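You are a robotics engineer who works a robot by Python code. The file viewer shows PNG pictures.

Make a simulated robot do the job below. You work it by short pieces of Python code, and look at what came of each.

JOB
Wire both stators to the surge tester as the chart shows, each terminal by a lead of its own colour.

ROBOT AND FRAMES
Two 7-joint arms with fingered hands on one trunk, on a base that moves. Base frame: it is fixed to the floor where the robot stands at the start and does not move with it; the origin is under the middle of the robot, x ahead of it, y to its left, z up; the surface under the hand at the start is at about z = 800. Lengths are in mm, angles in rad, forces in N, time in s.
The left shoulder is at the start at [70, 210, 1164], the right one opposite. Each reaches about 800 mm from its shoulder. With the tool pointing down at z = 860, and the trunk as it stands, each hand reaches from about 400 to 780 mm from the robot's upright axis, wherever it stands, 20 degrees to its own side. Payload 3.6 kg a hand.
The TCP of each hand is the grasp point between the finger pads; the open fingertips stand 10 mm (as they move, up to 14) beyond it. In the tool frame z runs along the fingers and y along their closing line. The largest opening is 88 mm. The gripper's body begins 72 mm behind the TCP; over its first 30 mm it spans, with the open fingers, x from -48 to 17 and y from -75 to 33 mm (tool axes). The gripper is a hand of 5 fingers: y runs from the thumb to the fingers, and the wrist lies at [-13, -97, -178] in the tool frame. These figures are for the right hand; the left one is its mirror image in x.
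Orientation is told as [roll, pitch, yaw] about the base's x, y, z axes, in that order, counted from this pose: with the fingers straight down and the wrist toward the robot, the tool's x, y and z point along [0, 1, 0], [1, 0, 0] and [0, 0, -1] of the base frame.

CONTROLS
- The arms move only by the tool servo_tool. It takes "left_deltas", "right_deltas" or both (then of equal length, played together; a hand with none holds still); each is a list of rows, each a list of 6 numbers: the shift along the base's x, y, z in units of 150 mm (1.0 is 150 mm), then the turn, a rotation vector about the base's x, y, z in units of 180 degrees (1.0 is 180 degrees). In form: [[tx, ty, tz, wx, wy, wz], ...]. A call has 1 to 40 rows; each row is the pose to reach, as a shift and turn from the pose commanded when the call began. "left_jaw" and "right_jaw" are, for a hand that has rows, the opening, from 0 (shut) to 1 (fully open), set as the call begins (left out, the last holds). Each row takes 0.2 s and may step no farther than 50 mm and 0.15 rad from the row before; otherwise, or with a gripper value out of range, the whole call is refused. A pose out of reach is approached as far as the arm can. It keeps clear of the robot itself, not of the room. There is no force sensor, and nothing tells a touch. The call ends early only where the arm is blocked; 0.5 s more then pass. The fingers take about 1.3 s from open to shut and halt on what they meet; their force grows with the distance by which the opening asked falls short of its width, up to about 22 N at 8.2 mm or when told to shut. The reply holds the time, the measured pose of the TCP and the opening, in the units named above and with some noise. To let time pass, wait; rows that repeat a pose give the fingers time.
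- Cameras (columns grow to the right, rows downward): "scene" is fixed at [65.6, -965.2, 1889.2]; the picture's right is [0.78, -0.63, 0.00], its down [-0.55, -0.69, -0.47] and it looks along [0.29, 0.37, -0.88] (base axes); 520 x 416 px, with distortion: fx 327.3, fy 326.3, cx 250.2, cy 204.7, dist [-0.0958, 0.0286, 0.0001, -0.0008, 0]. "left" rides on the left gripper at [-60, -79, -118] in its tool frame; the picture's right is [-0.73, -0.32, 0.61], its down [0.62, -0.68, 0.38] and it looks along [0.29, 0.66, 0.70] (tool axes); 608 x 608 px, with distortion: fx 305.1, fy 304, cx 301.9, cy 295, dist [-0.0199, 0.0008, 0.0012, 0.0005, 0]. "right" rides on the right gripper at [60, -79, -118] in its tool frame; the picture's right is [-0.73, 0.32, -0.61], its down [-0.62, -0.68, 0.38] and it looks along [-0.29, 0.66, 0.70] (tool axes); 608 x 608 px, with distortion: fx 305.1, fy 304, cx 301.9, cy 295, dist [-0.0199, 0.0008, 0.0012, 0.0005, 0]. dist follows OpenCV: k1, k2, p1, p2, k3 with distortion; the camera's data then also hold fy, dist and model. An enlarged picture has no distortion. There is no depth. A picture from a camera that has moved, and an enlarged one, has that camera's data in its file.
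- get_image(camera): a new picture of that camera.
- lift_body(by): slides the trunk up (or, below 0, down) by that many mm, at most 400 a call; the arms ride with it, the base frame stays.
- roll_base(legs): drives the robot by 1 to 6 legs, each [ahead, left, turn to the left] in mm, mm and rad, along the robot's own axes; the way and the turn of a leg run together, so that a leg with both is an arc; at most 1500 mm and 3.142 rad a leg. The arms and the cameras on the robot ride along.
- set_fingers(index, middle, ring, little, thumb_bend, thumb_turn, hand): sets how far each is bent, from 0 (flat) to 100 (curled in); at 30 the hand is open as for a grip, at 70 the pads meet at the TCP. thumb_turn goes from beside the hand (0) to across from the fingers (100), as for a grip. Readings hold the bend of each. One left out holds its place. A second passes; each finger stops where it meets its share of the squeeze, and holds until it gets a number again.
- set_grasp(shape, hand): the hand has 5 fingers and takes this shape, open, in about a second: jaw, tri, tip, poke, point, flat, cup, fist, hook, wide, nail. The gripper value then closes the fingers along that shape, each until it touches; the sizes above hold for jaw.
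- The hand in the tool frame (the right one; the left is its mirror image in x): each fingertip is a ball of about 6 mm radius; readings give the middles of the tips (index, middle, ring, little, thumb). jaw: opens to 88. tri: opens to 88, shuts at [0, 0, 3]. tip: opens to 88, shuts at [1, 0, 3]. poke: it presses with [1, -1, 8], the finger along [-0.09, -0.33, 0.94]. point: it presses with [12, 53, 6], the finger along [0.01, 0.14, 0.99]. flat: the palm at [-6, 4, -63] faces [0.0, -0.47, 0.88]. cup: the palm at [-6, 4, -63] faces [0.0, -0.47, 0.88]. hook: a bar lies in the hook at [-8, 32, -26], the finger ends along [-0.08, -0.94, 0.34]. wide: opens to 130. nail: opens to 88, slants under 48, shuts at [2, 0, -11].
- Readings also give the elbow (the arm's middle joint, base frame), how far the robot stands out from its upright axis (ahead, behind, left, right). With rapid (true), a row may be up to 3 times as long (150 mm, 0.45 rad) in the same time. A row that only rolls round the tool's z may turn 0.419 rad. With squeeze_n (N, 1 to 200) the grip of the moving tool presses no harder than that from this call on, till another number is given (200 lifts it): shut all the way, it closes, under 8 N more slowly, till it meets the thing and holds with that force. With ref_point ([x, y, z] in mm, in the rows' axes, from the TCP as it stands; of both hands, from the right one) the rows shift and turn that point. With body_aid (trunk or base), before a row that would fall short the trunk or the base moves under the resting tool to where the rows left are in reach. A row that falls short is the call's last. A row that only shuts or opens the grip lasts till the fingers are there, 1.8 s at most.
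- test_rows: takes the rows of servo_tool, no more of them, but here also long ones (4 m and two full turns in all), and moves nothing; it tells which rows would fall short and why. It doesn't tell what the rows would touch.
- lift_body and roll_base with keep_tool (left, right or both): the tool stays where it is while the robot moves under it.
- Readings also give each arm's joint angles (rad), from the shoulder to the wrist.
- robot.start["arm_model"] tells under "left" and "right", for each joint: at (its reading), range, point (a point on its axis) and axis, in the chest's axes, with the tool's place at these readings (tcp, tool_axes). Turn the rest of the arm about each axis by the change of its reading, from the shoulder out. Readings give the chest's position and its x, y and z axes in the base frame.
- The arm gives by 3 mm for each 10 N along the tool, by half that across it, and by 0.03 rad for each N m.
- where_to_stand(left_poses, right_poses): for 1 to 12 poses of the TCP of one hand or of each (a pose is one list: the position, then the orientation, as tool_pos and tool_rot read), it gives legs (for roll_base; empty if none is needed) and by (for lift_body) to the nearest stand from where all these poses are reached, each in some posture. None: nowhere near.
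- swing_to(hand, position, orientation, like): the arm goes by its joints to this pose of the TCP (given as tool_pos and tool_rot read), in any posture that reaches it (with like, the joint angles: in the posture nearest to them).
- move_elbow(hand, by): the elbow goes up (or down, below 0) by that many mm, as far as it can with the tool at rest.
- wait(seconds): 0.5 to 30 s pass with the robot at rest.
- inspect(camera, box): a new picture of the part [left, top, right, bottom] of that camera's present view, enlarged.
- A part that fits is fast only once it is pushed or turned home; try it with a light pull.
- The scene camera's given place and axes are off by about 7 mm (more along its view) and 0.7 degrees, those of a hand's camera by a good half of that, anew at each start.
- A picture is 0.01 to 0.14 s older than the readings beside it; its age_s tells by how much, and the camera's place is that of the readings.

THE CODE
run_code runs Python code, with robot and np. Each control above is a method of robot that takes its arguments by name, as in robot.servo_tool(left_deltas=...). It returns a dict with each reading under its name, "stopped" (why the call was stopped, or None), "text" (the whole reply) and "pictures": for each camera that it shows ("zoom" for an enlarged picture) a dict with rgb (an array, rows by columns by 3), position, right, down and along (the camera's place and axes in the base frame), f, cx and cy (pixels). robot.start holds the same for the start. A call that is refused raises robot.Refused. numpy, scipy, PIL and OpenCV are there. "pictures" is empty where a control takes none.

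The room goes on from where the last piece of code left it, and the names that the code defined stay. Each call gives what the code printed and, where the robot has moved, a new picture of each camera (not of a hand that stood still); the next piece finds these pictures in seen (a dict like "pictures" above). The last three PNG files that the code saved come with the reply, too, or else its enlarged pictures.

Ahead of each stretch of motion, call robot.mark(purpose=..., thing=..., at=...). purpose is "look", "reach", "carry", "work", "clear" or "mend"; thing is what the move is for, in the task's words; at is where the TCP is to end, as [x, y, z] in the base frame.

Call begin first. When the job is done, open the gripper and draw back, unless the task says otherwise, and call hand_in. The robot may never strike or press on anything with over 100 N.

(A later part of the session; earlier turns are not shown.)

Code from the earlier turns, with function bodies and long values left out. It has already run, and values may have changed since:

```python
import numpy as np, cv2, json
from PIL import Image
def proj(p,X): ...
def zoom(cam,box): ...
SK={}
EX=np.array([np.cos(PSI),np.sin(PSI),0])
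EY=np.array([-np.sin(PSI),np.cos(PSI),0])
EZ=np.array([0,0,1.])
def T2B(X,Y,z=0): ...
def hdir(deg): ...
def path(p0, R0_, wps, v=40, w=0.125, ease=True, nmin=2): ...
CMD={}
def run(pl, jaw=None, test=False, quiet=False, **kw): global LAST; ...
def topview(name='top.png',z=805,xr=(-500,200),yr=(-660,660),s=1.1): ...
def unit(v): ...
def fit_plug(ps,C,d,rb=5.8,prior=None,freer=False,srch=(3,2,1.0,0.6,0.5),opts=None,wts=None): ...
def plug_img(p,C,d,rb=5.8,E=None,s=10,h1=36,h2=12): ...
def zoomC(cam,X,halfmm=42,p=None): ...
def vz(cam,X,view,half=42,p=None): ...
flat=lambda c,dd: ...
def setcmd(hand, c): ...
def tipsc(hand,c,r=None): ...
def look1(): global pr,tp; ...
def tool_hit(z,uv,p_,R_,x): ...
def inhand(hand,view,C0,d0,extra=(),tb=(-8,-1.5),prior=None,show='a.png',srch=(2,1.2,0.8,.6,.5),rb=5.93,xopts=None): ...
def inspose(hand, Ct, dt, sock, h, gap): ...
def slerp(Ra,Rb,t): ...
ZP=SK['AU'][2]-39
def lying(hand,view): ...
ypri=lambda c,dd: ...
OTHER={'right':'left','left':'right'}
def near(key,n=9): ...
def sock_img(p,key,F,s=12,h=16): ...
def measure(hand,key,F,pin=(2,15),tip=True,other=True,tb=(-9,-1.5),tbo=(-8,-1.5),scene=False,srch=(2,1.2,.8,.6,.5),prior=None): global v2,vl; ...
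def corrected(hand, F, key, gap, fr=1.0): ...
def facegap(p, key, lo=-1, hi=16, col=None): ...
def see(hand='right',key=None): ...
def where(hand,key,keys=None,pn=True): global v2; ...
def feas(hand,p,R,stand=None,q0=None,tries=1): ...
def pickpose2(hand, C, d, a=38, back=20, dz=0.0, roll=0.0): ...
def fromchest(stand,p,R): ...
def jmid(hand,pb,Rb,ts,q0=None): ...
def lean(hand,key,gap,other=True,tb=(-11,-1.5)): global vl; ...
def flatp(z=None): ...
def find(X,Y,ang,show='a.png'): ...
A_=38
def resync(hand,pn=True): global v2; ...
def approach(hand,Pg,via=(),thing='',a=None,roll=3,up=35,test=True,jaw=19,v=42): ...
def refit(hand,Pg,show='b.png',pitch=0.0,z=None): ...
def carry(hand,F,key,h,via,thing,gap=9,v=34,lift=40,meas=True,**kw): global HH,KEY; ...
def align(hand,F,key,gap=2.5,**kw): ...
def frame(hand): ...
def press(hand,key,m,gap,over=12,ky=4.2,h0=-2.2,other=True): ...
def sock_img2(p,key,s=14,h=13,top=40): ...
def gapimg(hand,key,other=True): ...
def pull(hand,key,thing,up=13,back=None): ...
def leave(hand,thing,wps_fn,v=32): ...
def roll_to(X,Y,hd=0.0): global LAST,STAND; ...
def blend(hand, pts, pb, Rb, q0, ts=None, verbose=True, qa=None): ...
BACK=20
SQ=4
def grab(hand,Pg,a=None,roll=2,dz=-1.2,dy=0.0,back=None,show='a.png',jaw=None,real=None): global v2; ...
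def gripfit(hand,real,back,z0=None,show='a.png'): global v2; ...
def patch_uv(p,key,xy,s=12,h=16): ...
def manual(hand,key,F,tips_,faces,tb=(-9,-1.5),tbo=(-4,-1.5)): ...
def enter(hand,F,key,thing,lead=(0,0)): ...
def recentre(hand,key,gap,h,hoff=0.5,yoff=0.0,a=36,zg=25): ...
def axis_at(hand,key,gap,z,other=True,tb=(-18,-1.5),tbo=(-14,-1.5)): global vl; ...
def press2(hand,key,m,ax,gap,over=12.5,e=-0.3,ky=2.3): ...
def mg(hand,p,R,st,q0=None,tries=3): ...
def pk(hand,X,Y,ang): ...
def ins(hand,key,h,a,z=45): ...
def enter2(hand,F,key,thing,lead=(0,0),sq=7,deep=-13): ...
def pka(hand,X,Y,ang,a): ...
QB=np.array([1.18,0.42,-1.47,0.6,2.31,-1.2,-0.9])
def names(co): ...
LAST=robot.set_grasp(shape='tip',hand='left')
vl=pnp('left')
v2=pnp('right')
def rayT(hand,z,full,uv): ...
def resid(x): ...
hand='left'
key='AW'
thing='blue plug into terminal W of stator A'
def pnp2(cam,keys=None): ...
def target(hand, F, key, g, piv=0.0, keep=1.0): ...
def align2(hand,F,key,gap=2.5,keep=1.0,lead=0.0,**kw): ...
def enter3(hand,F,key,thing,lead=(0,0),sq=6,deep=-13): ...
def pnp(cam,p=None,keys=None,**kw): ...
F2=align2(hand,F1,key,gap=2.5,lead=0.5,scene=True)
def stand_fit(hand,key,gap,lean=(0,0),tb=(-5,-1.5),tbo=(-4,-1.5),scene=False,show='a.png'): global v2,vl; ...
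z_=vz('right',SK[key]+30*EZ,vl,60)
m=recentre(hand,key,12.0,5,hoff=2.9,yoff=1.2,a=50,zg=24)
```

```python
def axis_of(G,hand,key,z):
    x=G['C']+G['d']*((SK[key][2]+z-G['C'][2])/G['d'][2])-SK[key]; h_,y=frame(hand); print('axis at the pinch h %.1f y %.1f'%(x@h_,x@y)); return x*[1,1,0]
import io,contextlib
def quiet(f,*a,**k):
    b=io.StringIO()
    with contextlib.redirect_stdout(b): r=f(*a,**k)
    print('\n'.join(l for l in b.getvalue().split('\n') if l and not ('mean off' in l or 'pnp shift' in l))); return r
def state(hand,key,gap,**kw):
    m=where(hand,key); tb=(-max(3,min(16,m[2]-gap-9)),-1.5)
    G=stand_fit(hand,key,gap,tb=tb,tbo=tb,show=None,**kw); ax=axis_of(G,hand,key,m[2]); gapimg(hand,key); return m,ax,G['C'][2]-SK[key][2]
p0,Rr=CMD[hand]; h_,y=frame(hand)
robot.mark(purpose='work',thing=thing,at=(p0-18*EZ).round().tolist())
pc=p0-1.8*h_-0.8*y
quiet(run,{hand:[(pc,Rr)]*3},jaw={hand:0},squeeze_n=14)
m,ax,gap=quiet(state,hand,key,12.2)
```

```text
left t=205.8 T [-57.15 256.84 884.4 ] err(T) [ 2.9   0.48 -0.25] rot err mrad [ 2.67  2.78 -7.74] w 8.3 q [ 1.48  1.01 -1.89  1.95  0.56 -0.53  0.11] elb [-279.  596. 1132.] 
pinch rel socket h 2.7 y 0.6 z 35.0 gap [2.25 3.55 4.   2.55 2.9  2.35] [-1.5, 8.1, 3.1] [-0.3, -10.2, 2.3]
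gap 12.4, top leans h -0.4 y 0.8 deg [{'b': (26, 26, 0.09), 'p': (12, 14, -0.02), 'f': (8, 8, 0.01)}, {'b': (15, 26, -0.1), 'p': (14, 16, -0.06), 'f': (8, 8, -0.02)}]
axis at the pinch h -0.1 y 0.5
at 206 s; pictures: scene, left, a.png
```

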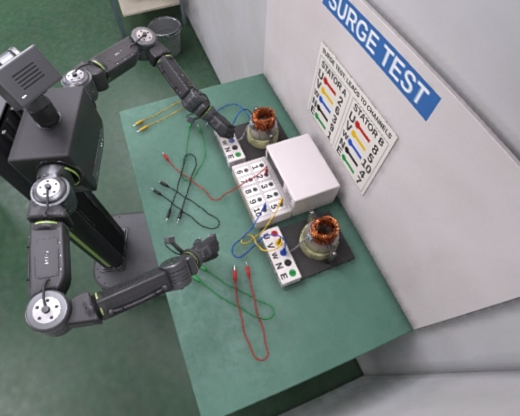

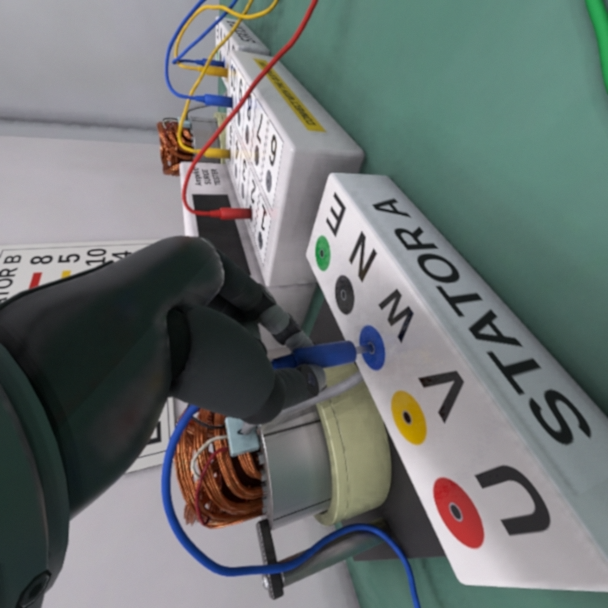

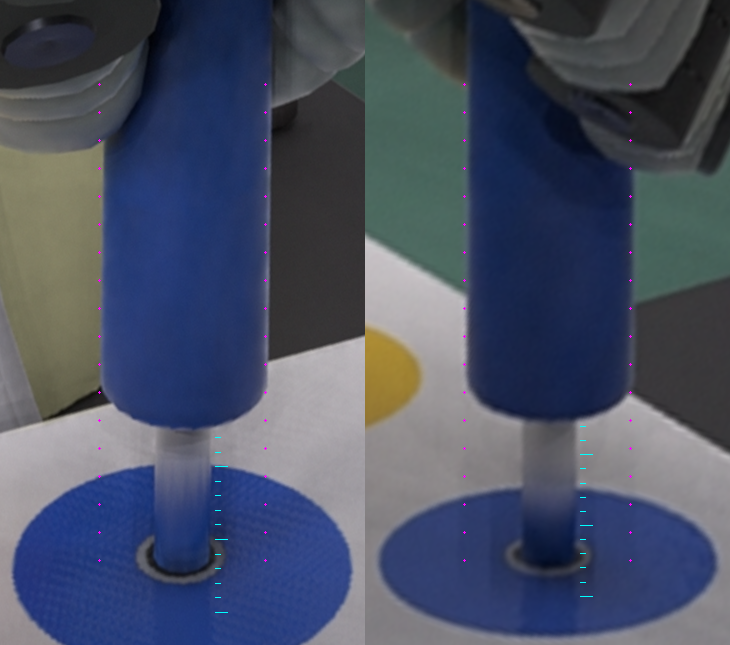

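```python
p0,Rr=CMD[hand]; h_,y=frame(hand)
quiet(run,{hand:[(p0+0.5*h_-3*EZ-0.4*y,Rr),(p0+1.0*h_-6.5*EZ-0.6*y,Rr),(p0+1.2*h_-9.5*EZ-0.8*y,Rr)]},squeeze_n=14)
m,ax,gap=quiet(state,hand,key,6)
```

```text
left t=207.2 T [-57.98 255.84 875.7 ] err(T) [ 0.95 -1.43  0.55] rot err mrad [ 0.06  0.29 -8.75] w 7.9 q [ 1.46  1.01 -1.88  1.94  0.53 -0.52  0.12] elb [-281.  594. 1131.] 
pinch rel socket h 2.1 y 0.4 z 27.9 gap [6.3  6.55 2.55 6.5  6.45 6.5 ] [-1.5, 8.1, 3.1] [1.4, -9.3, 2.4]
gap 6.4, top leans h -0.4 y 0.6 deg [{'b': (24, 24, 0.03), 'f': (7, 8, 0.01)}, {'b': (17, 24, -0.06), 'f': (8, 8, -0.03)}]
axis at the pinch h -0.2 y 0.3
at 207 s; pictures: scene, left, a.png
```

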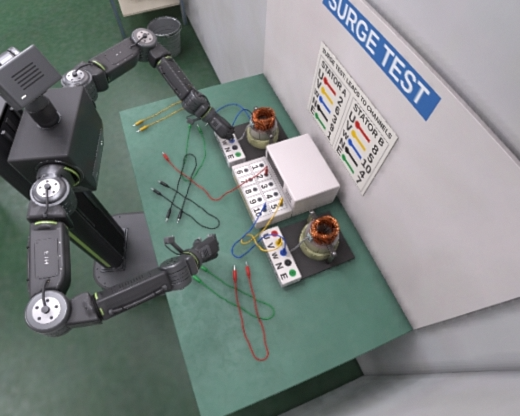

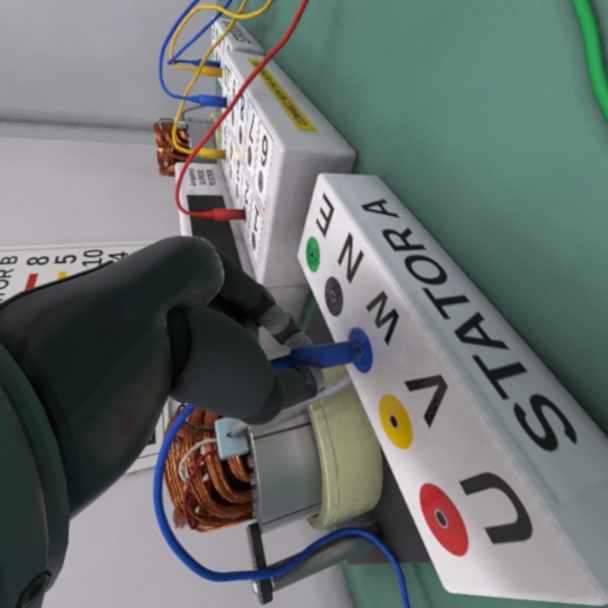

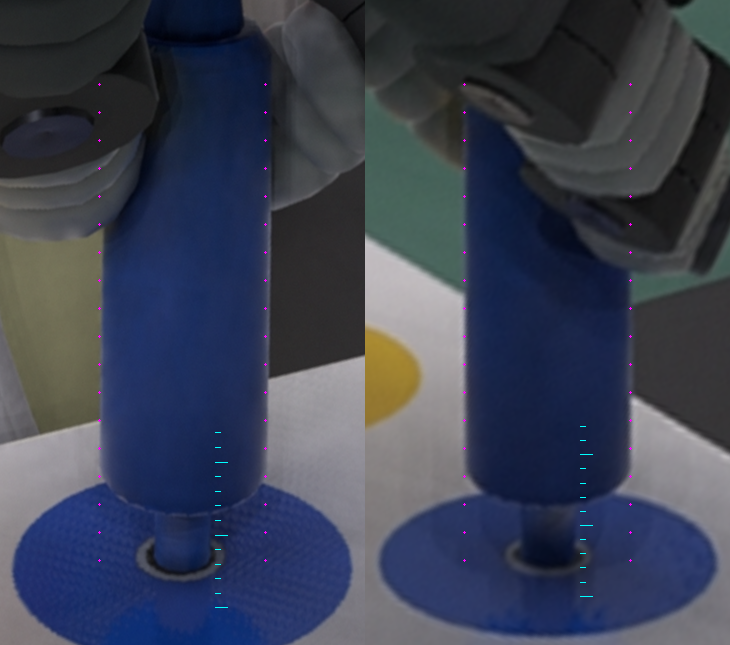

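```python
p0,Rr=CMD[hand]; h_,y=frame(hand)
quiet(run,{hand:[(p0-4*EZ-0.6*y,Rr),(p0-8*EZ-1.3*y,Rr),(p0-11.5*EZ-1.8*y,Rr)]},squeeze_n=21)
m,ax,gap=quiet(state,hand,key,1)
```

```text
left t=208.3 T [-57.87 257.14 868.  ] err(T) [ 1.23 -1.93  4.35] rot err mrad [-6.01  0.63 -7.76] w 7.1 q [ 1.42  1.01 -1.87  1.93  0.49 -0.51  0.14] elb [-285.  595. 1122.] 
pinch rel socket h 2.2 y -0.8 z 20.2 gap [-0.2   0.25  0.15 -0.05  0.25 -0.2 ] [-1.5, 8.1, 3.1] [2.3, -8.8, 0.7]
gap 0.3, top leans h -0.7 y -0.6 deg [{'b': (17, 18, 0.01), 'f': (2, 8, 0.4)}, {'b': (14, 18, -0.11), 'f': (8, 8, -0.04)}]
axis at the pinch h -0.3 y -0.3
at 208 s; pictures: scene, left, a.png
```

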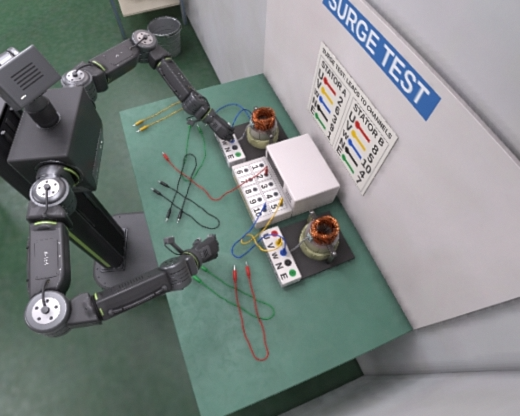

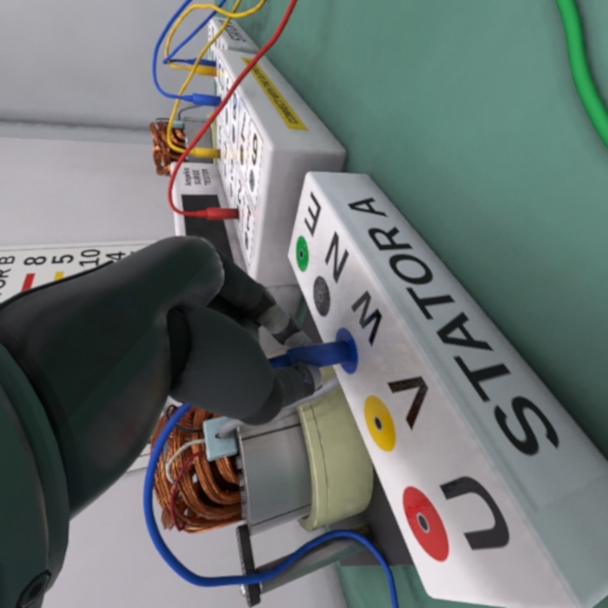

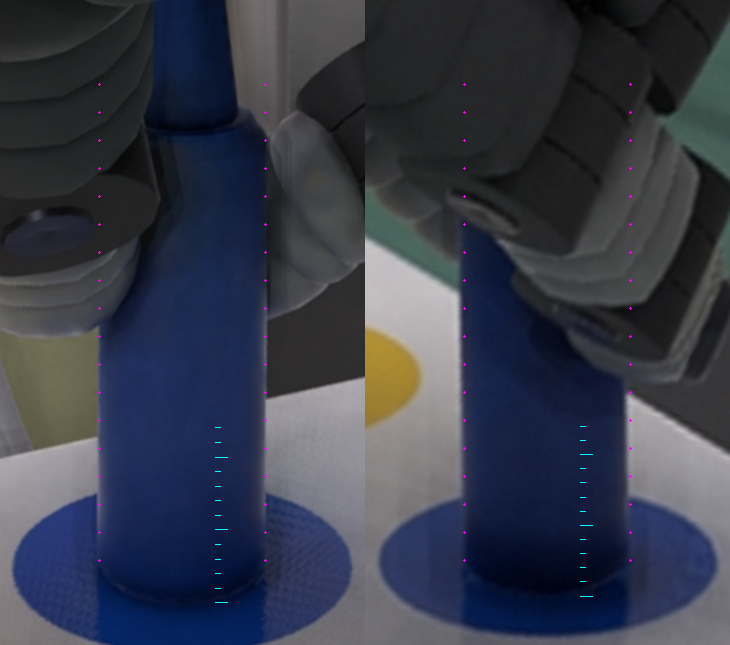

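```python
m=quiet(pull,hand,key,'blue plug in terminal W of stator A',up=10,back=1.6*frame(hand)[1])
topview(z=ZP,xr=(-300,200),yr=(200,680),s=1.8)
vl=quiet(pnp,'right'); Image.fromarray(np.hstack([vz('right',T2B(-100,420,820),vl,130)['rgb'],vz('left',T2B(50,340,850),v2,90)['rgb']])).save('b.png')
```

```text
left t=209.5 T [-57.01 257.73 871.6 ] err(T) [ 1.94  0.26 -2.05] rot err mrad [ 1.92  3.97 -9.74] w 8.4 q [ 1.44  1.01 -1.87  1.94  0.52 -0.52  0.12] elb [-281.  595. 1126.] 
pinch rel socket h 2.6 y -1.2 z 22.8 gap [-0.3  -0.3   0.75 -0.25  0.4   0.35] [-1.2, 8.5, 3.5] [-0.8, -9.7, 2.1]
at 209 s; pictures: scene, c.png, top.png, b.png
```

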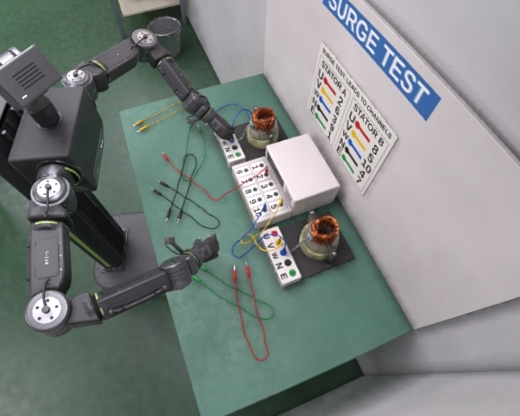

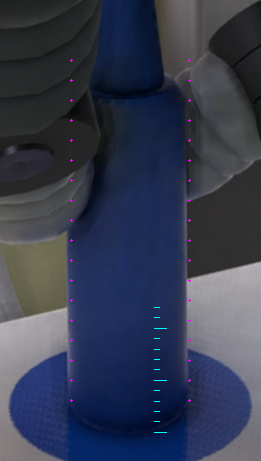

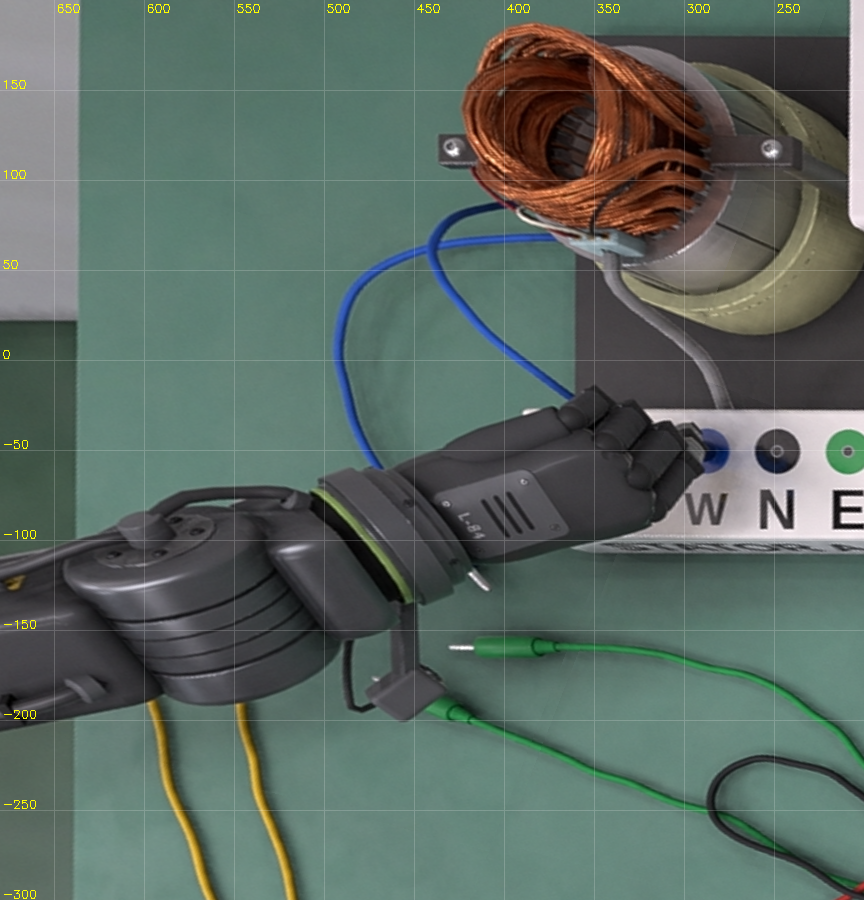

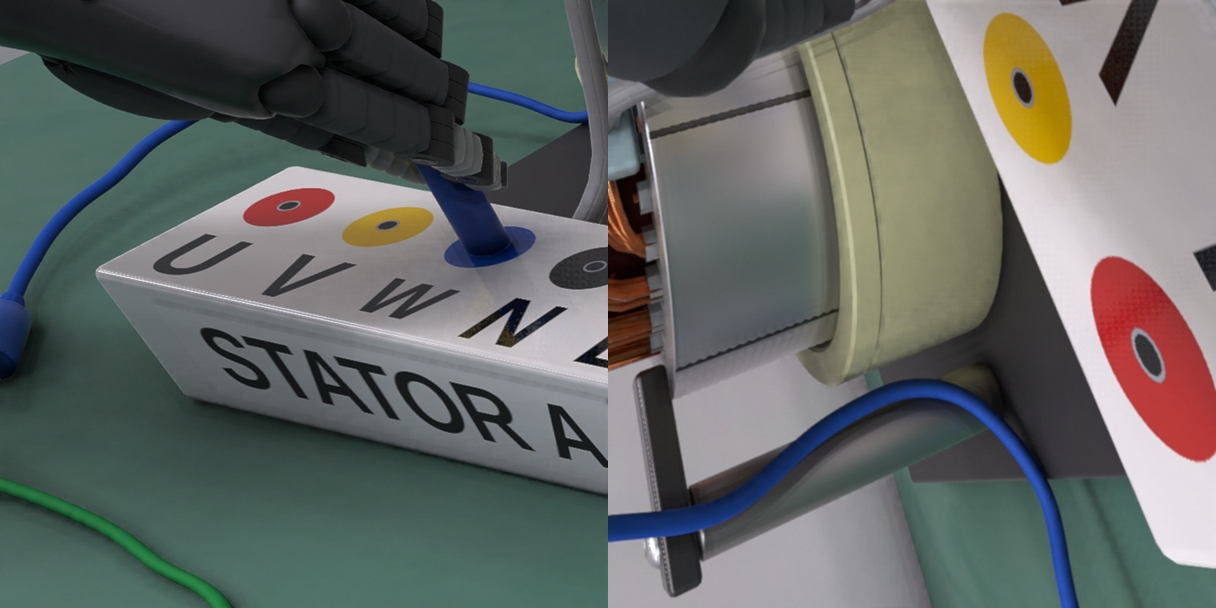

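```python
Pb=(T2B(-113,423,ZP),hdir(224))
pG,RG=pickpose2('left',*Pb,a=35,back=BACK,roll=3)
print(feas('left',pG,RG,q0=QB)[:3])
quiet(leave,'left',thing.replace('into','in'),lambda p0,Rr,h_,y:[(p0-75*h_+35*EZ-15*y,slerp(Rr,RG,0.15)),(T2B(-150,385,915),slerp(Rr,RG,0.7)),(pG+65*EZ,RG)],v=36)
v2=quiet(pnp,'left'); vl=quiet(pnp,'right')
ps=[vz('left',Pb[0]-8*Pb[1],v2,45),vz('right',Pb[0]-8*Pb[1],vl,45),zoomC('scene',Pb[0]-8*Pb[1])]
Image.fromarray(np.vstack([plug_img(q_,*Pb,5.9,[],h1=50,h2=20) for q_ in ps])).save('a.png')
```

```text
(array([ 0.79,  1.16, -1.16,  1.24,  2.29, -1.01, -0.68]), np.float64(2.506703901445702e-13), np.float64(0.40403777453710443))
14 rows: every row is in reach
left t=213.7 T [-94.61 439.46 872.8 ] err(T) [ 2.48  1.65 -1.07] rot err mrad [-6.61  5.79  7.24] w 19.4 q [ 1.41  1.27 -1.84  1.37  2.55 -0.95 -0.7 ] elb [-335.  653. 1134.]
at 214 s; pictures: scene, left, a.png
```

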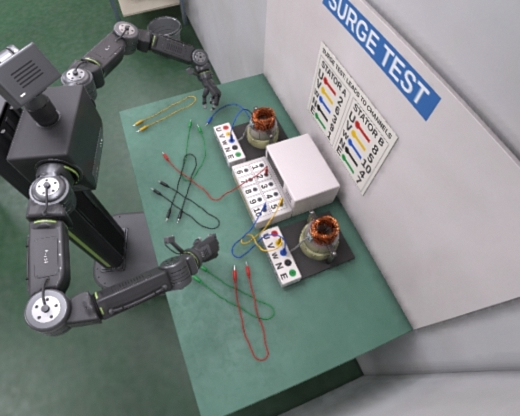

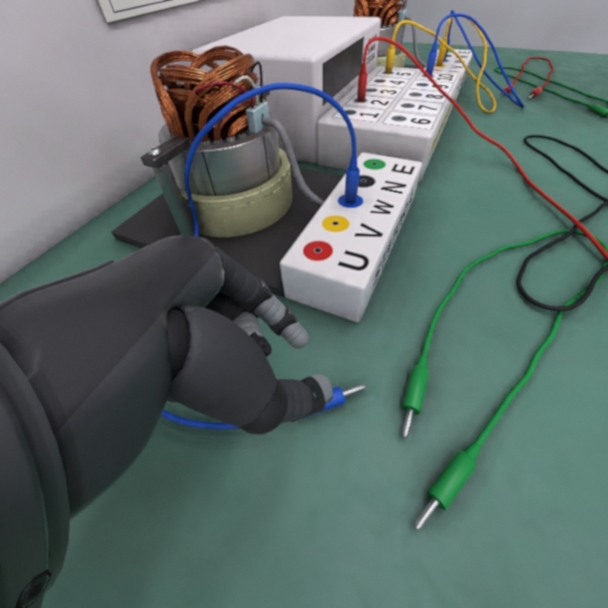

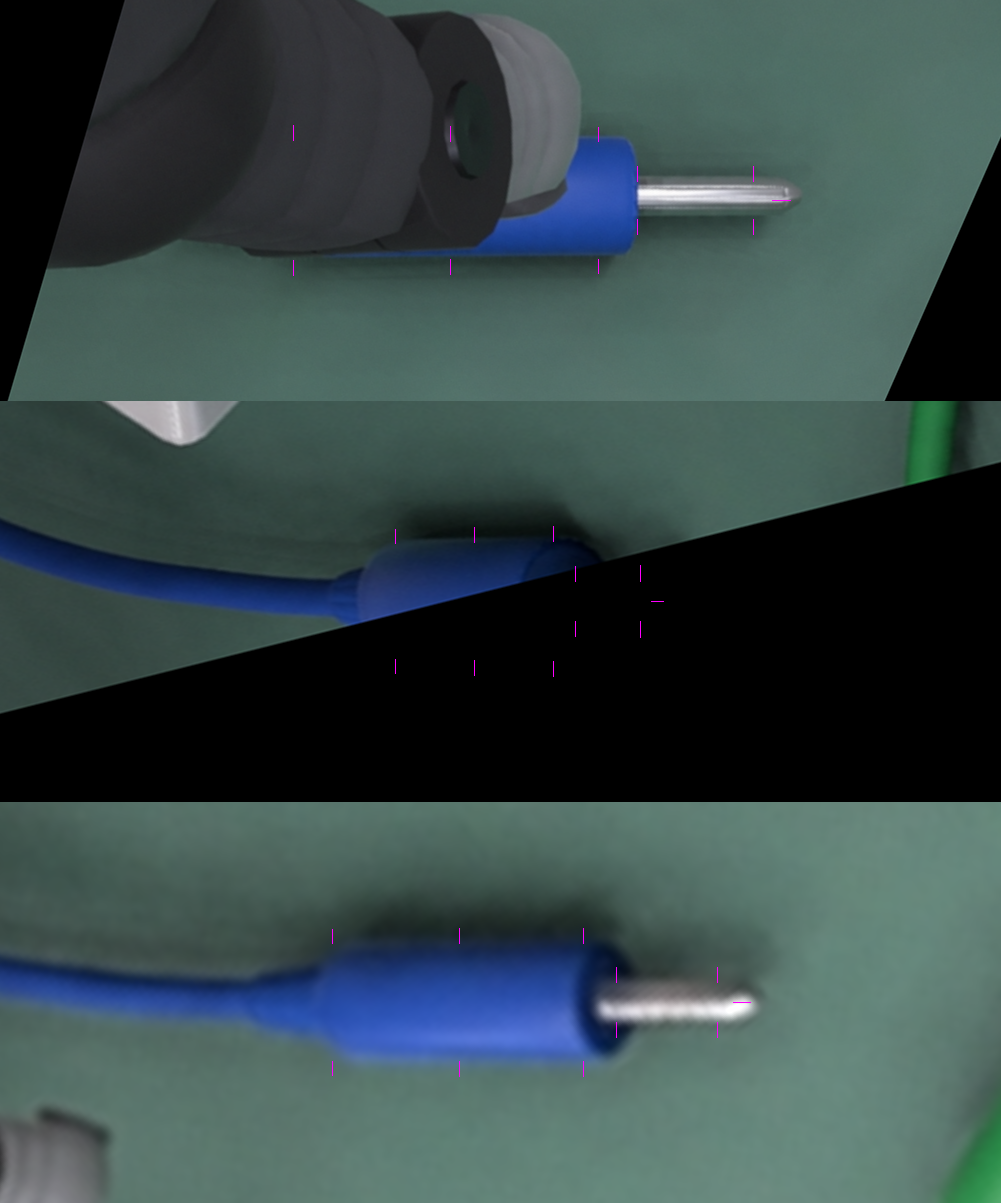

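```python
for h in (0,15,25): print(h,feas('left',*ins('left','3',h,33),q0=np.array([1.3,0.5,-1.6,1.4,0.3,-0.6,0.1]))[:3],feas('left',*ins('left','3',h,50,30),q0=np.array([1.3,0.5,-1.6,1.4,0.3,-0.6,0.1]))[2])
Pb=(Pb[0]+3*Pb[1],Pb[1])
Pb2=quiet(refit,'left',Pb)
robot.mark(purpose='reach',thing='blue plug for channel 3',at=pG.round().tolist())
pG,RG=pickpose2('left',*Pb2,a=37,back=BACK,roll=2,dz=-1.4)
def grab2(hand,Pg,a=None,roll=2,dz=-1.2,dy=0.0,back=None,via=(),jaw=None,real=None):
    a=a or A_; back=back or BACK; real=real or Pg
    pG,RG=pickpose2(hand,*Pg,a=a,back=back,roll=roll,dz=dz); pG=pG+dy*unit(RG[:,1]*[1,1,0]); p0,Rr=CMD[hand]
    pl=path(p0,Rr,list(via)+[(pG+14*EZ,RG)],v=24,w=0.12,ease=False)+[(pG+5*EZ,RG),(pG,RG)]
    run({hand:pl},jaw=None if jaw is None else {hand:jaw/88}); print('  open tips',LAST[hand+'_fingertips'][0],LAST[hand+'_fingertips'][4])
    box=[200,290,330,420] if hand=='right' else [274,290,404,420]
    z0=zoom(hand,box)['rgb']
    run({hand:[(pG,RG)]*2},jaw={hand:0},squeeze_n=SQ); print('  shut tips',LAST[hand+'_fingertips'][0],LAST[hand+'_fingertips'][4])
    return gripfit(hand,real,back,z0,'a.png')
F=quiet(grab2,'left',Pb2,a=37,dz=-1.4,back=21)
```

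```text
0 (array([ 1.24,  0.21, -1.55,  1.24,  0.28, -0.65, -0.02]), np.float64(7.009140167415168e-14), np.float64(0.6116477385844092)) 0.5701928643211254
15 (array([ 1.23,  0.09, -1.54,  1.17,  0.16, -0.91,  0.18]), np.float64(8.668857704082025e-14), np.float64(0.4909304808792354)) 0.49298403251277034
25 (array([ 1.24, -0.01, -1.56,  1.05,  0.14, -1.06,  0.28]), np.float64(1.0826610965716813e-13), np.float64(0.3571389363940831)) 0.41735452638810827
hand fit [-114.81  420.62  806.93] 224.0 [{'b': (9, 9, 0.05), 'p': (26, 28, 0.02), 'f': (8, 8, -0.0), 't': (0, 3, -0.92)}]
left t=215.3 T [-93.38 435.65 809.6 ] err(T) [ 4.78 -0.54  2.18] rot err mrad [-10.89  -7.09   3.42] w 20.4 q [ 1.13  1.17 -1.67  1.2   2.63 -0.95 -0.87] elb [-326.  632. 1092.] 
  open tips [-1.5, 13.4, 2.8] [-0.9, -16.3, 1.1]
left t=216.5 T [-92.74 435.96 810.3 ] err(T) [ 5.41 -0.23  2.88] rot err mrad [-11.79  -7.54   4.42] w 6.6 q [ 1.13  1.17 -1.67  1.19  2.63 -0.95 -0.87] elb [-326.  632. 1092.] 
  shut tips [-1.3, 11.1, 3.7] [-0.4, -10.5, 3.3]
in hand C [-17.11  -0.39  16.1 ] d [-0.796, -0.044, 0.604] a 37.2 skew -2.5 tip [-31.44  -1.18  26.97] [{'b': (20, 20, 0.0), 'p': (27, 28, 0.0), 'f': (8, 8, 0.0), 't': (0, 3, -0.91)}]
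  grip 21.3 behind the face, off the line 0.3 axis z 808.1
at 216 s; pictures: scene, left, b.png, a.png
```

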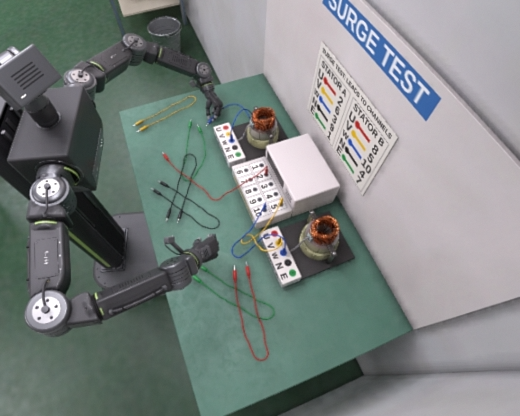

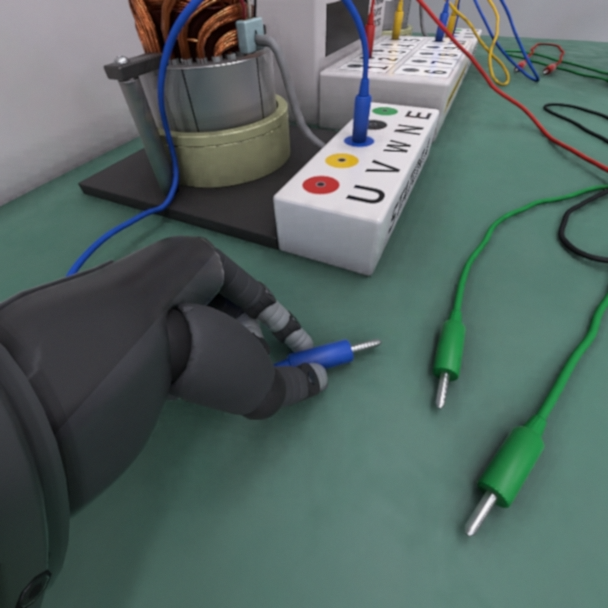

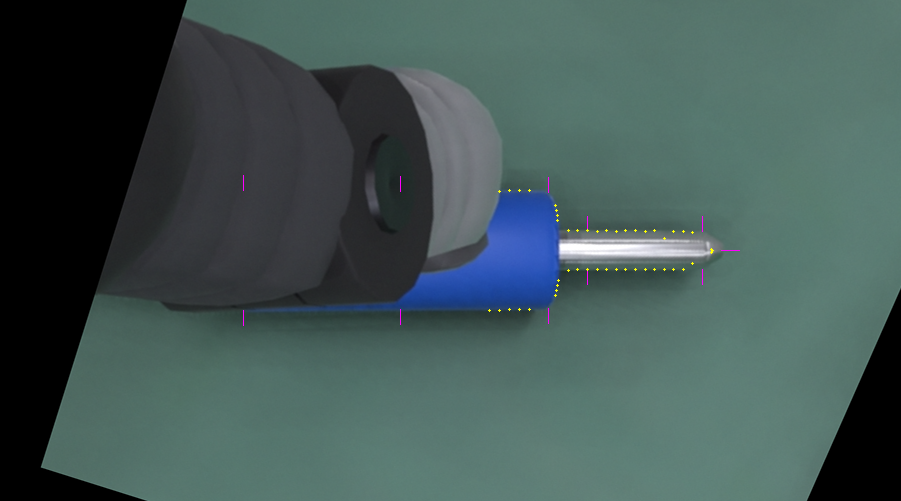

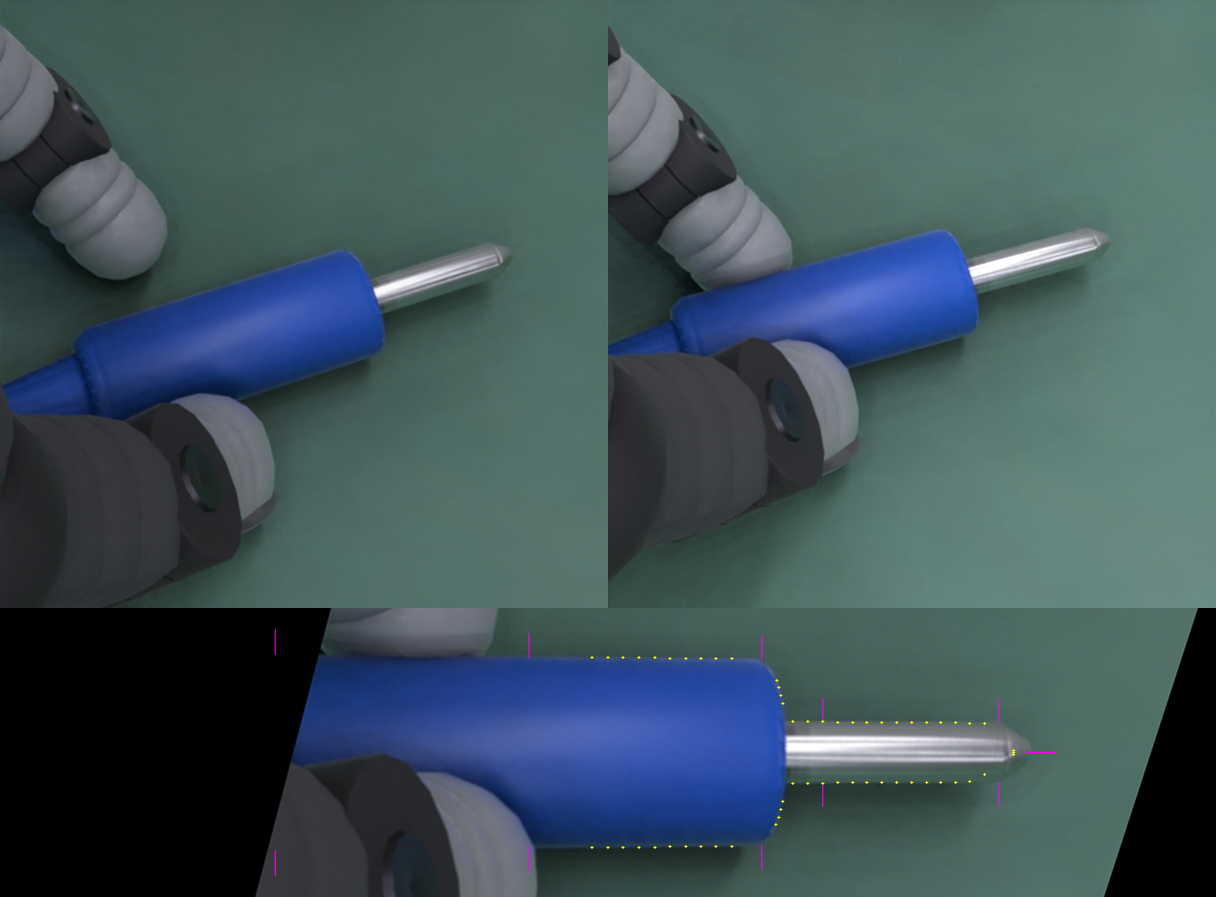

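```python
hand='left'; key='3'; thing='blue plug into channel 3'
F1=quiet(carry,hand,F,key,15,[(T2B(-215,405,910),0.25),(T2B(-300,260,1020),0.6),(T2B(-230,45,1010),0.9),((-55,-10,28),1.0)],thing,gap=11,v=45,lift=35,scene=False)
```

```text
23 rows: left hand would fall short: row 8, 9, 10, 11, 12, 13, 14, 15, 16, 17, 18 (row 8: joint 4 at its end (1 is at the shoulder); short by 31.0 mm and 0.07 rad; another posture of the arm reaches the last pose; with body_aid the robot looks for a place from which the rows are in reach)
left fingertips at the last pose, as now bent (base frame): [[541.0, -536.0, 909.0], [510.0, -519.0, 943.0], [514.0, -515.0, 958.0], [514.0, -514.0, 968.0], [542.0, -515.0, 910.0]]
at 216 s; pictures: scene
```

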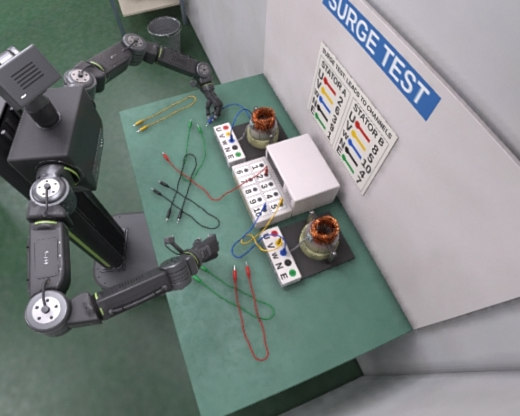

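```python
def chk(hand,pl,q=None):
    q=np.array(LAST[hand+'_joint angles']) if q is None else q; out=[]
    for p,R in pl:
        q,err,m_,P=feas(hand,p,R,q0=q); out.append(m_ if err<1 else -err/100)
    return np.array(out),q
def carry_pl(hand,F,key,h,via,gap=9,v=34,lift=40):
    p0,Rr=CMD[hand]; pH,RH=inspose(hand,F['Ct'],F['dt'],SK[key],h,gap)
    wps=[(p0+lift*EZ,Rr)]+[((p if not isinstance(p,tuple) else pH+p[0]*EX+p[1]*EY+p[2]*EZ),R if not np.isscalar(R) else slerp(Rr,RH,R)) for p,R in via]+[(pH,RH)]
    return [(p0+6*EZ,Rr)]+path(p0+6*EZ,Rr,wps,v,0.14)
opts_=[[(T2B(-195,400,910),0.1),(T2B(-260,250,1000),0.3),(T2B(-210,45,1000),0.65),((-55,-10,28),0.95)],
 [(T2B(-195,400,900),0.05),(T2B(-280,230,980),0.25),(T2B(-220,30,990),0.6),((-55,-10,28),0.95)],
 [(T2B(-185,395,915),0.1),(T2B(-235,250,1020),0.3),(T2B(-190,45,1020),0.7),((-50,-10,30),0.97)]]
for o_ in opts_: print(chk(hand,carry_pl(hand,F,key,15,o_,11,45,35))[0])
```

```text
[0.38 0.36 0.44 0.57 0.52 0.32 0.17 0.06 0.   0.   0.06 0.15 0.27 0.41 0.4  0.37 0.37 0.38 0.43 0.5  0.52]
[ 0.38  0.36  0.43  0.54  0.57  0.36  0.19  0.06 -0.1  -0.15  0.02  0.11  0.23  0.36  0.44  0.4   0.38  0.37  0.39  0.44  0.5   0.52]
[0.38 0.36 0.44 0.55 0.54 0.36 0.23 0.14 0.09 0.09 0.13 0.21 0.31 0.44 0.4  0.38 0.37 0.38 0.43 0.5  0.52]
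at 216 s; pictures: none, as the robot has not moved
```

```python
F1=quiet(carry,hand,F,key,15,opts_[2],thing,gap=11,v=45,lift=35,scene=False)
```

```text
21 rows: every row is in reach
left t=221.5 T [  3.17  -4.14 912.2 ] err(T) [ 3.82 -0.53 -1.08] rot err mrad [-0.54 -5.02 -4.8 ] w 7.3 q [ 1.5   0.09 -1.94  1.21  0.37 -0.8   0.54] elb [-232.  327. 1129.] 
  tips [-0.5, 10.5, 2.6] [-0.3, -9.0, 2.2]
in hand [-17.57   0.77  16.27] a 28.6 skew -1.5 [{'b': (8, 16, 0.18), 'p': (28, 28, 0.05), 'f': (8, 8, -0.01), 't': (2, 3, 0.14)}, {'b': (7, 14, 0.26), 'p': (26, 26, 0.04), 'f': (5, 8, -0.0), 't': (1, 3, 0.85)}]
TIP-SOCKET X 0.31 Y -2.47 z 9.27 | lean X -7.6 Y -2.9 deg | face gap 27.09
at 222 s; pictures: scene, left, a.png
```

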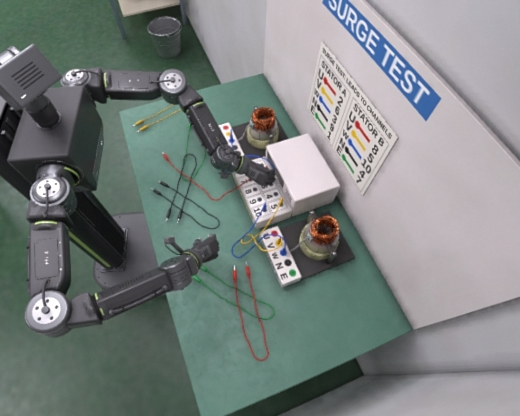

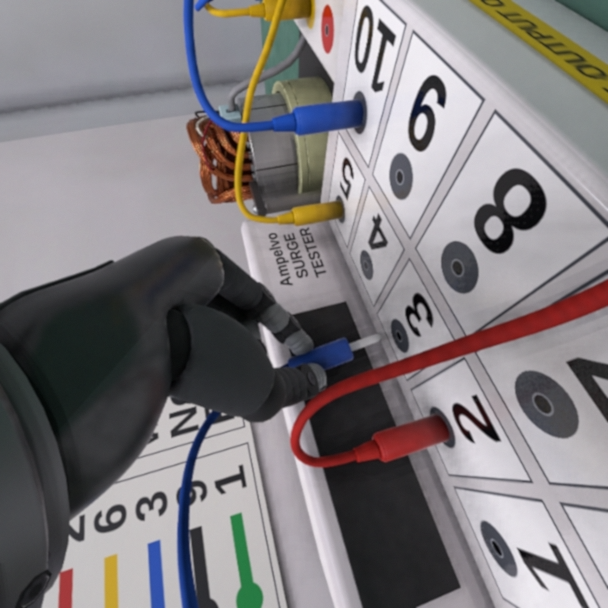

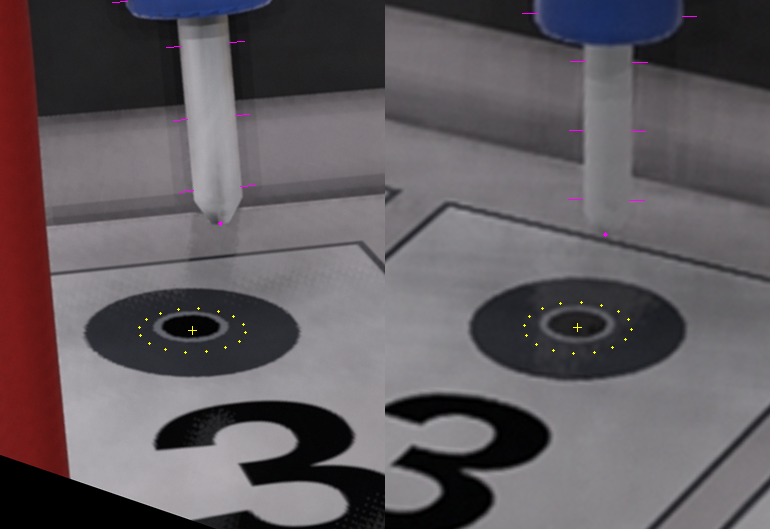

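```python
F2=quiet(align,hand,F1,key,gap=2.8)
```

```text
left t=222.6 T [ -3.63  -4.23 906.4 ] err(T) [ 2.86 -1.01 -0.01] rot err mrad [-3.73 -1.89 -4.76] w 7.4 q [ 1.47  0.07 -1.97  1.23  0.2  -0.9   0.59] elb [-235.  321. 1118.] 
in hand [-16.9    0.77  16.91] a 31.9 skew 0.8 [{'b': (8, 16, 0.19), 'p': (28, 28, 0.08), 'f': (8, 8, 0.02), 't': (0, 3, 0.86)}, {'b': (11, 13, -0.02), 'p': (14, 21, -0.08), 'f': (8, 8, -0.06), 't': (3, 3, 0.04)}]
TIP-SOCKET X 2.02 Y -0.37 z 3.86 | lean X 3.6 Y -1.5 deg | face gap 21.82
at 223 s; pictures: scene, left, a.png
```

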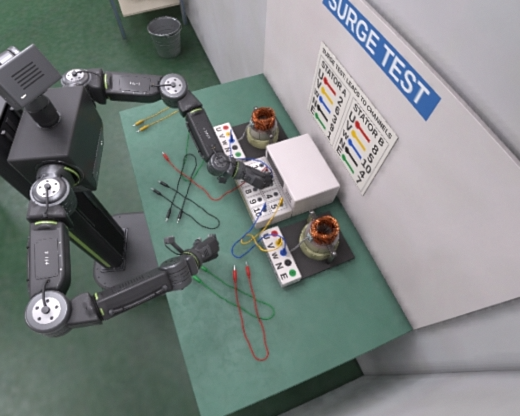

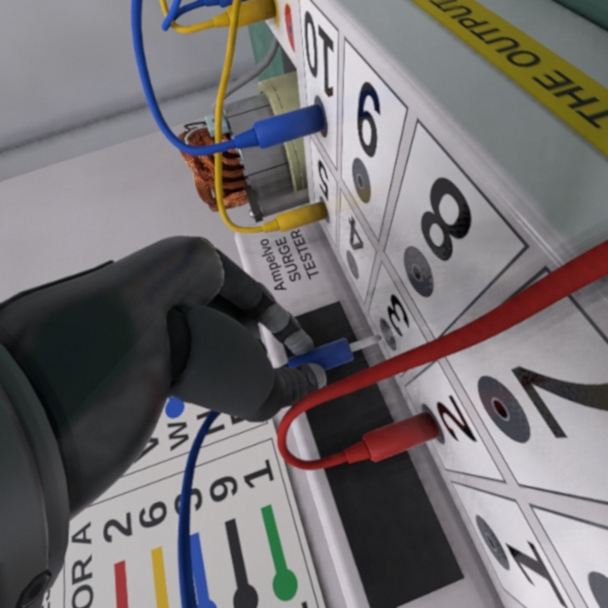

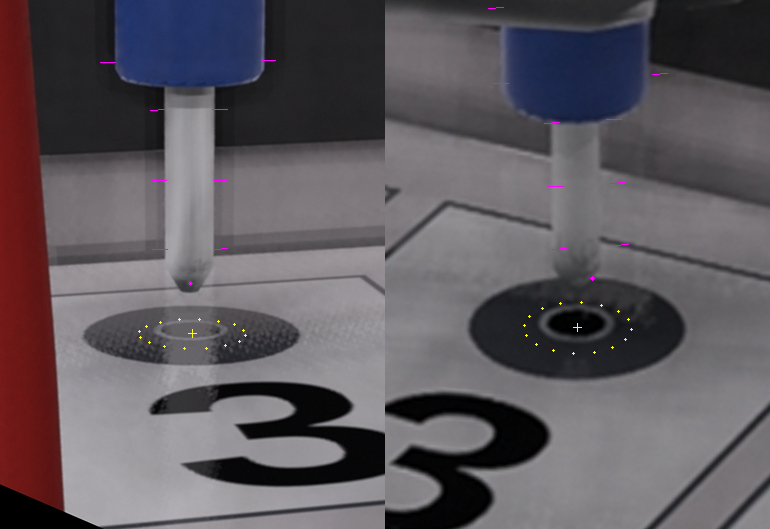

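```python
F3=manual(hand,key,F2,[(189,291),(190,283)],[(189,81),(191,107)],tbo=(-6,-1.5))
```

```text
tip [0.26 0.28 3.8 ] [0.19 0.19] face [-0.18  0.11 21.02] [0.36 0.36]
TIP-SOCKET X -0.15 Y 0.28 z 3.48 | lean X -2.0 Y 0.2 deg [{'b': (8, 16, 0.2), 'p': (28, 28, 0.06), 'f': (8, 8, 0.07)}, {'b': (9, 10, -0.06), 'p': (20, 23, 0.05), 'f': (4, 8, -0.21)}]
at 223 s; pictures: a.png
```

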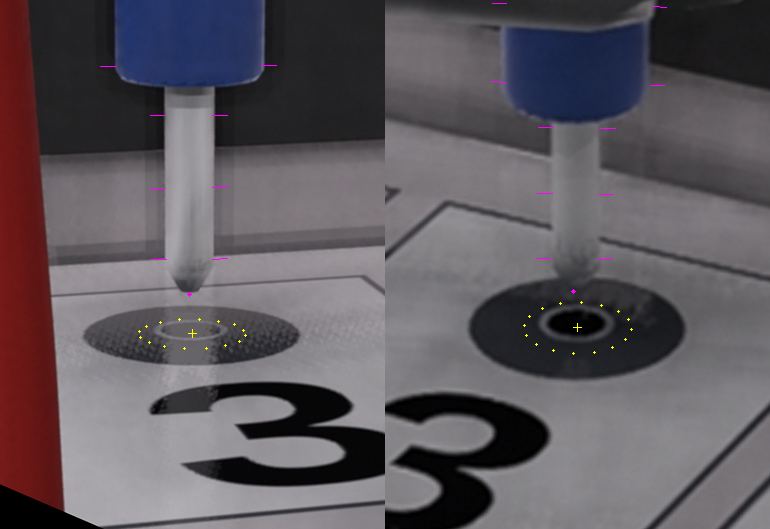

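```python
F3['d']=unit(-EZ-0.008*EX); F3['C']=SK[key]+0.05*EX+0.28*EY+3.6*EZ-18*F3['d']
m=quiet(enter2,hand,F3,key,thing,sq=7)
m,ax,gap=quiet(state,hand,key,max(5.5,m[2]-21))
```

```text
left t=224.2 T [ -3.12  -3.54 889.3 ] err(T) [ 3.75 -0.04 -0.46] rot err mrad [-0.32  4.66 -3.74] w 4.6 q [ 1.43  0.05 -1.98  1.2   0.16 -0.89  0.62] elb [-237.  319. 1106.] 
pinch rel socket h -4.6 y -1.8 z 26.0 gap [4.5  4.6  4.7  4.95 4.9  4.8 ] [-1.9, 5.3, 2.8] [0.3, -6.2, 1.7]
pinch rel socket h -4.7 y -1.8 z 26.0 gap [4.5  4.65 4.75 4.95 4.95 4.85] [-1.9, 5.3, 2.8] [0.3, -6.2, 1.7]
gap 4.2, top leans h 8.2 y -1.1 deg [{'b': (8, 16, 0.04), 'f': (4, 8, 0.17)}, {'b': (3, 8, 0.03), 'f': (0, 8, -0.72)}]
axis at the pinch h 4.5 y -0.6
at 225 s; pictures: scene, left, a.png
```

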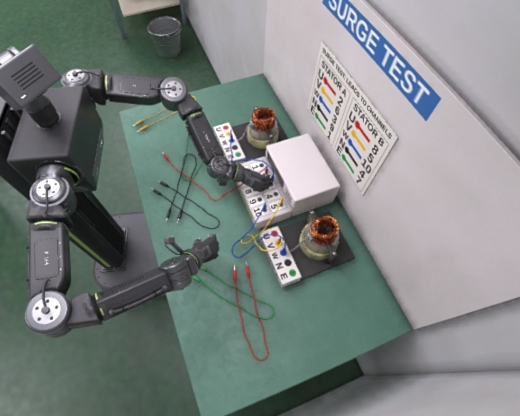

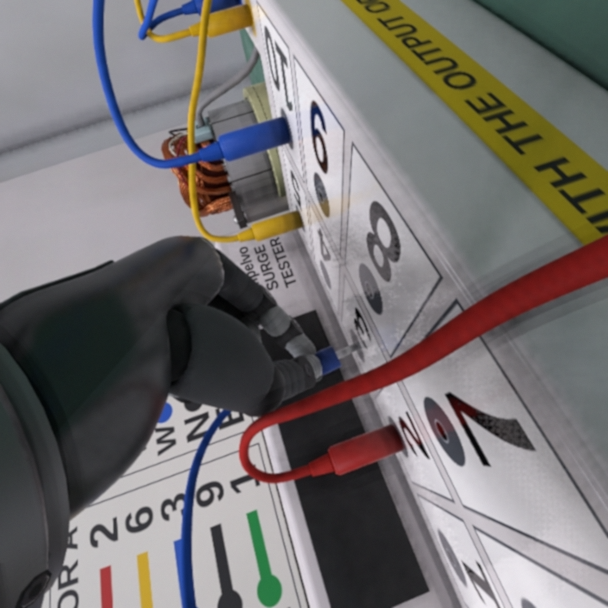

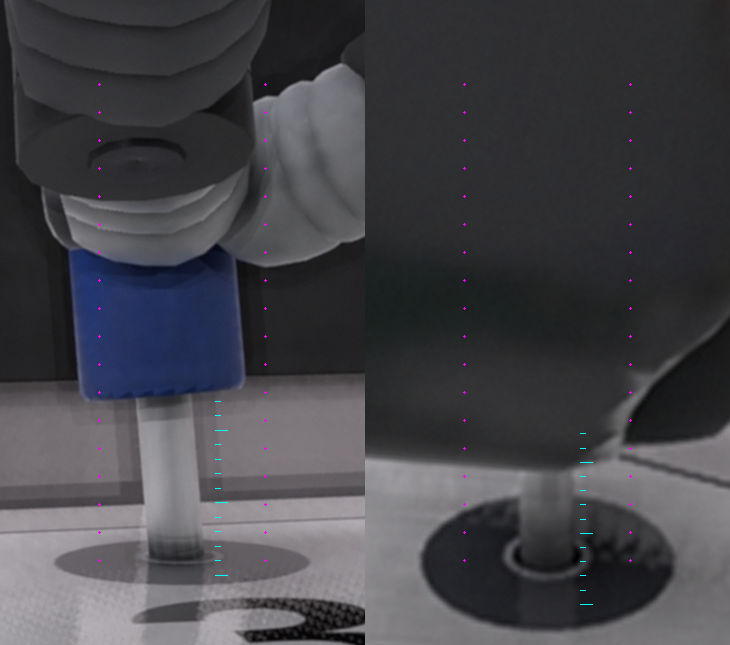

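```python
vl=quiet(pnp,'right'); zr=vz('right',T2B(10,-20,905),vl,125); im=np.ascontiguousarray(zr['rgb'])
for zz,col in ((861,(255,0,0)),(916,(255,255,0)),(945,(0,255,255))):
    for yy in range(-120,121,10):
        u=proj(zr,T2B(31,yy,zz)); cv2.circle(im,(int(u[0]),int(u[1])),2,col,-1)
zs=zoomC('scene',T2B(0,0,900)); im2=np.ascontiguousarray(zs['rgb'])
for zz,col in ((861,(255,0,0)),(916,(255,255,0)),(945,(0,255,255))):
    for yy in range(-120,121,10):
        u=proj(zs,T2B(31,yy,zz)); cv2.circle(im2,(int(u[0]),int(u[1])),1,col,-1)
Image.fromarray(np.hstack([im,cv2.resize(im2,(760,608),interpolation=cv2.INTER_CUBIC)])).save('a.png')
topview(z=ZP,xr=(-480,200),yr=(-150,650),s=1.4);
```

```text
at 225 s; pictures: a.png, top.png
```

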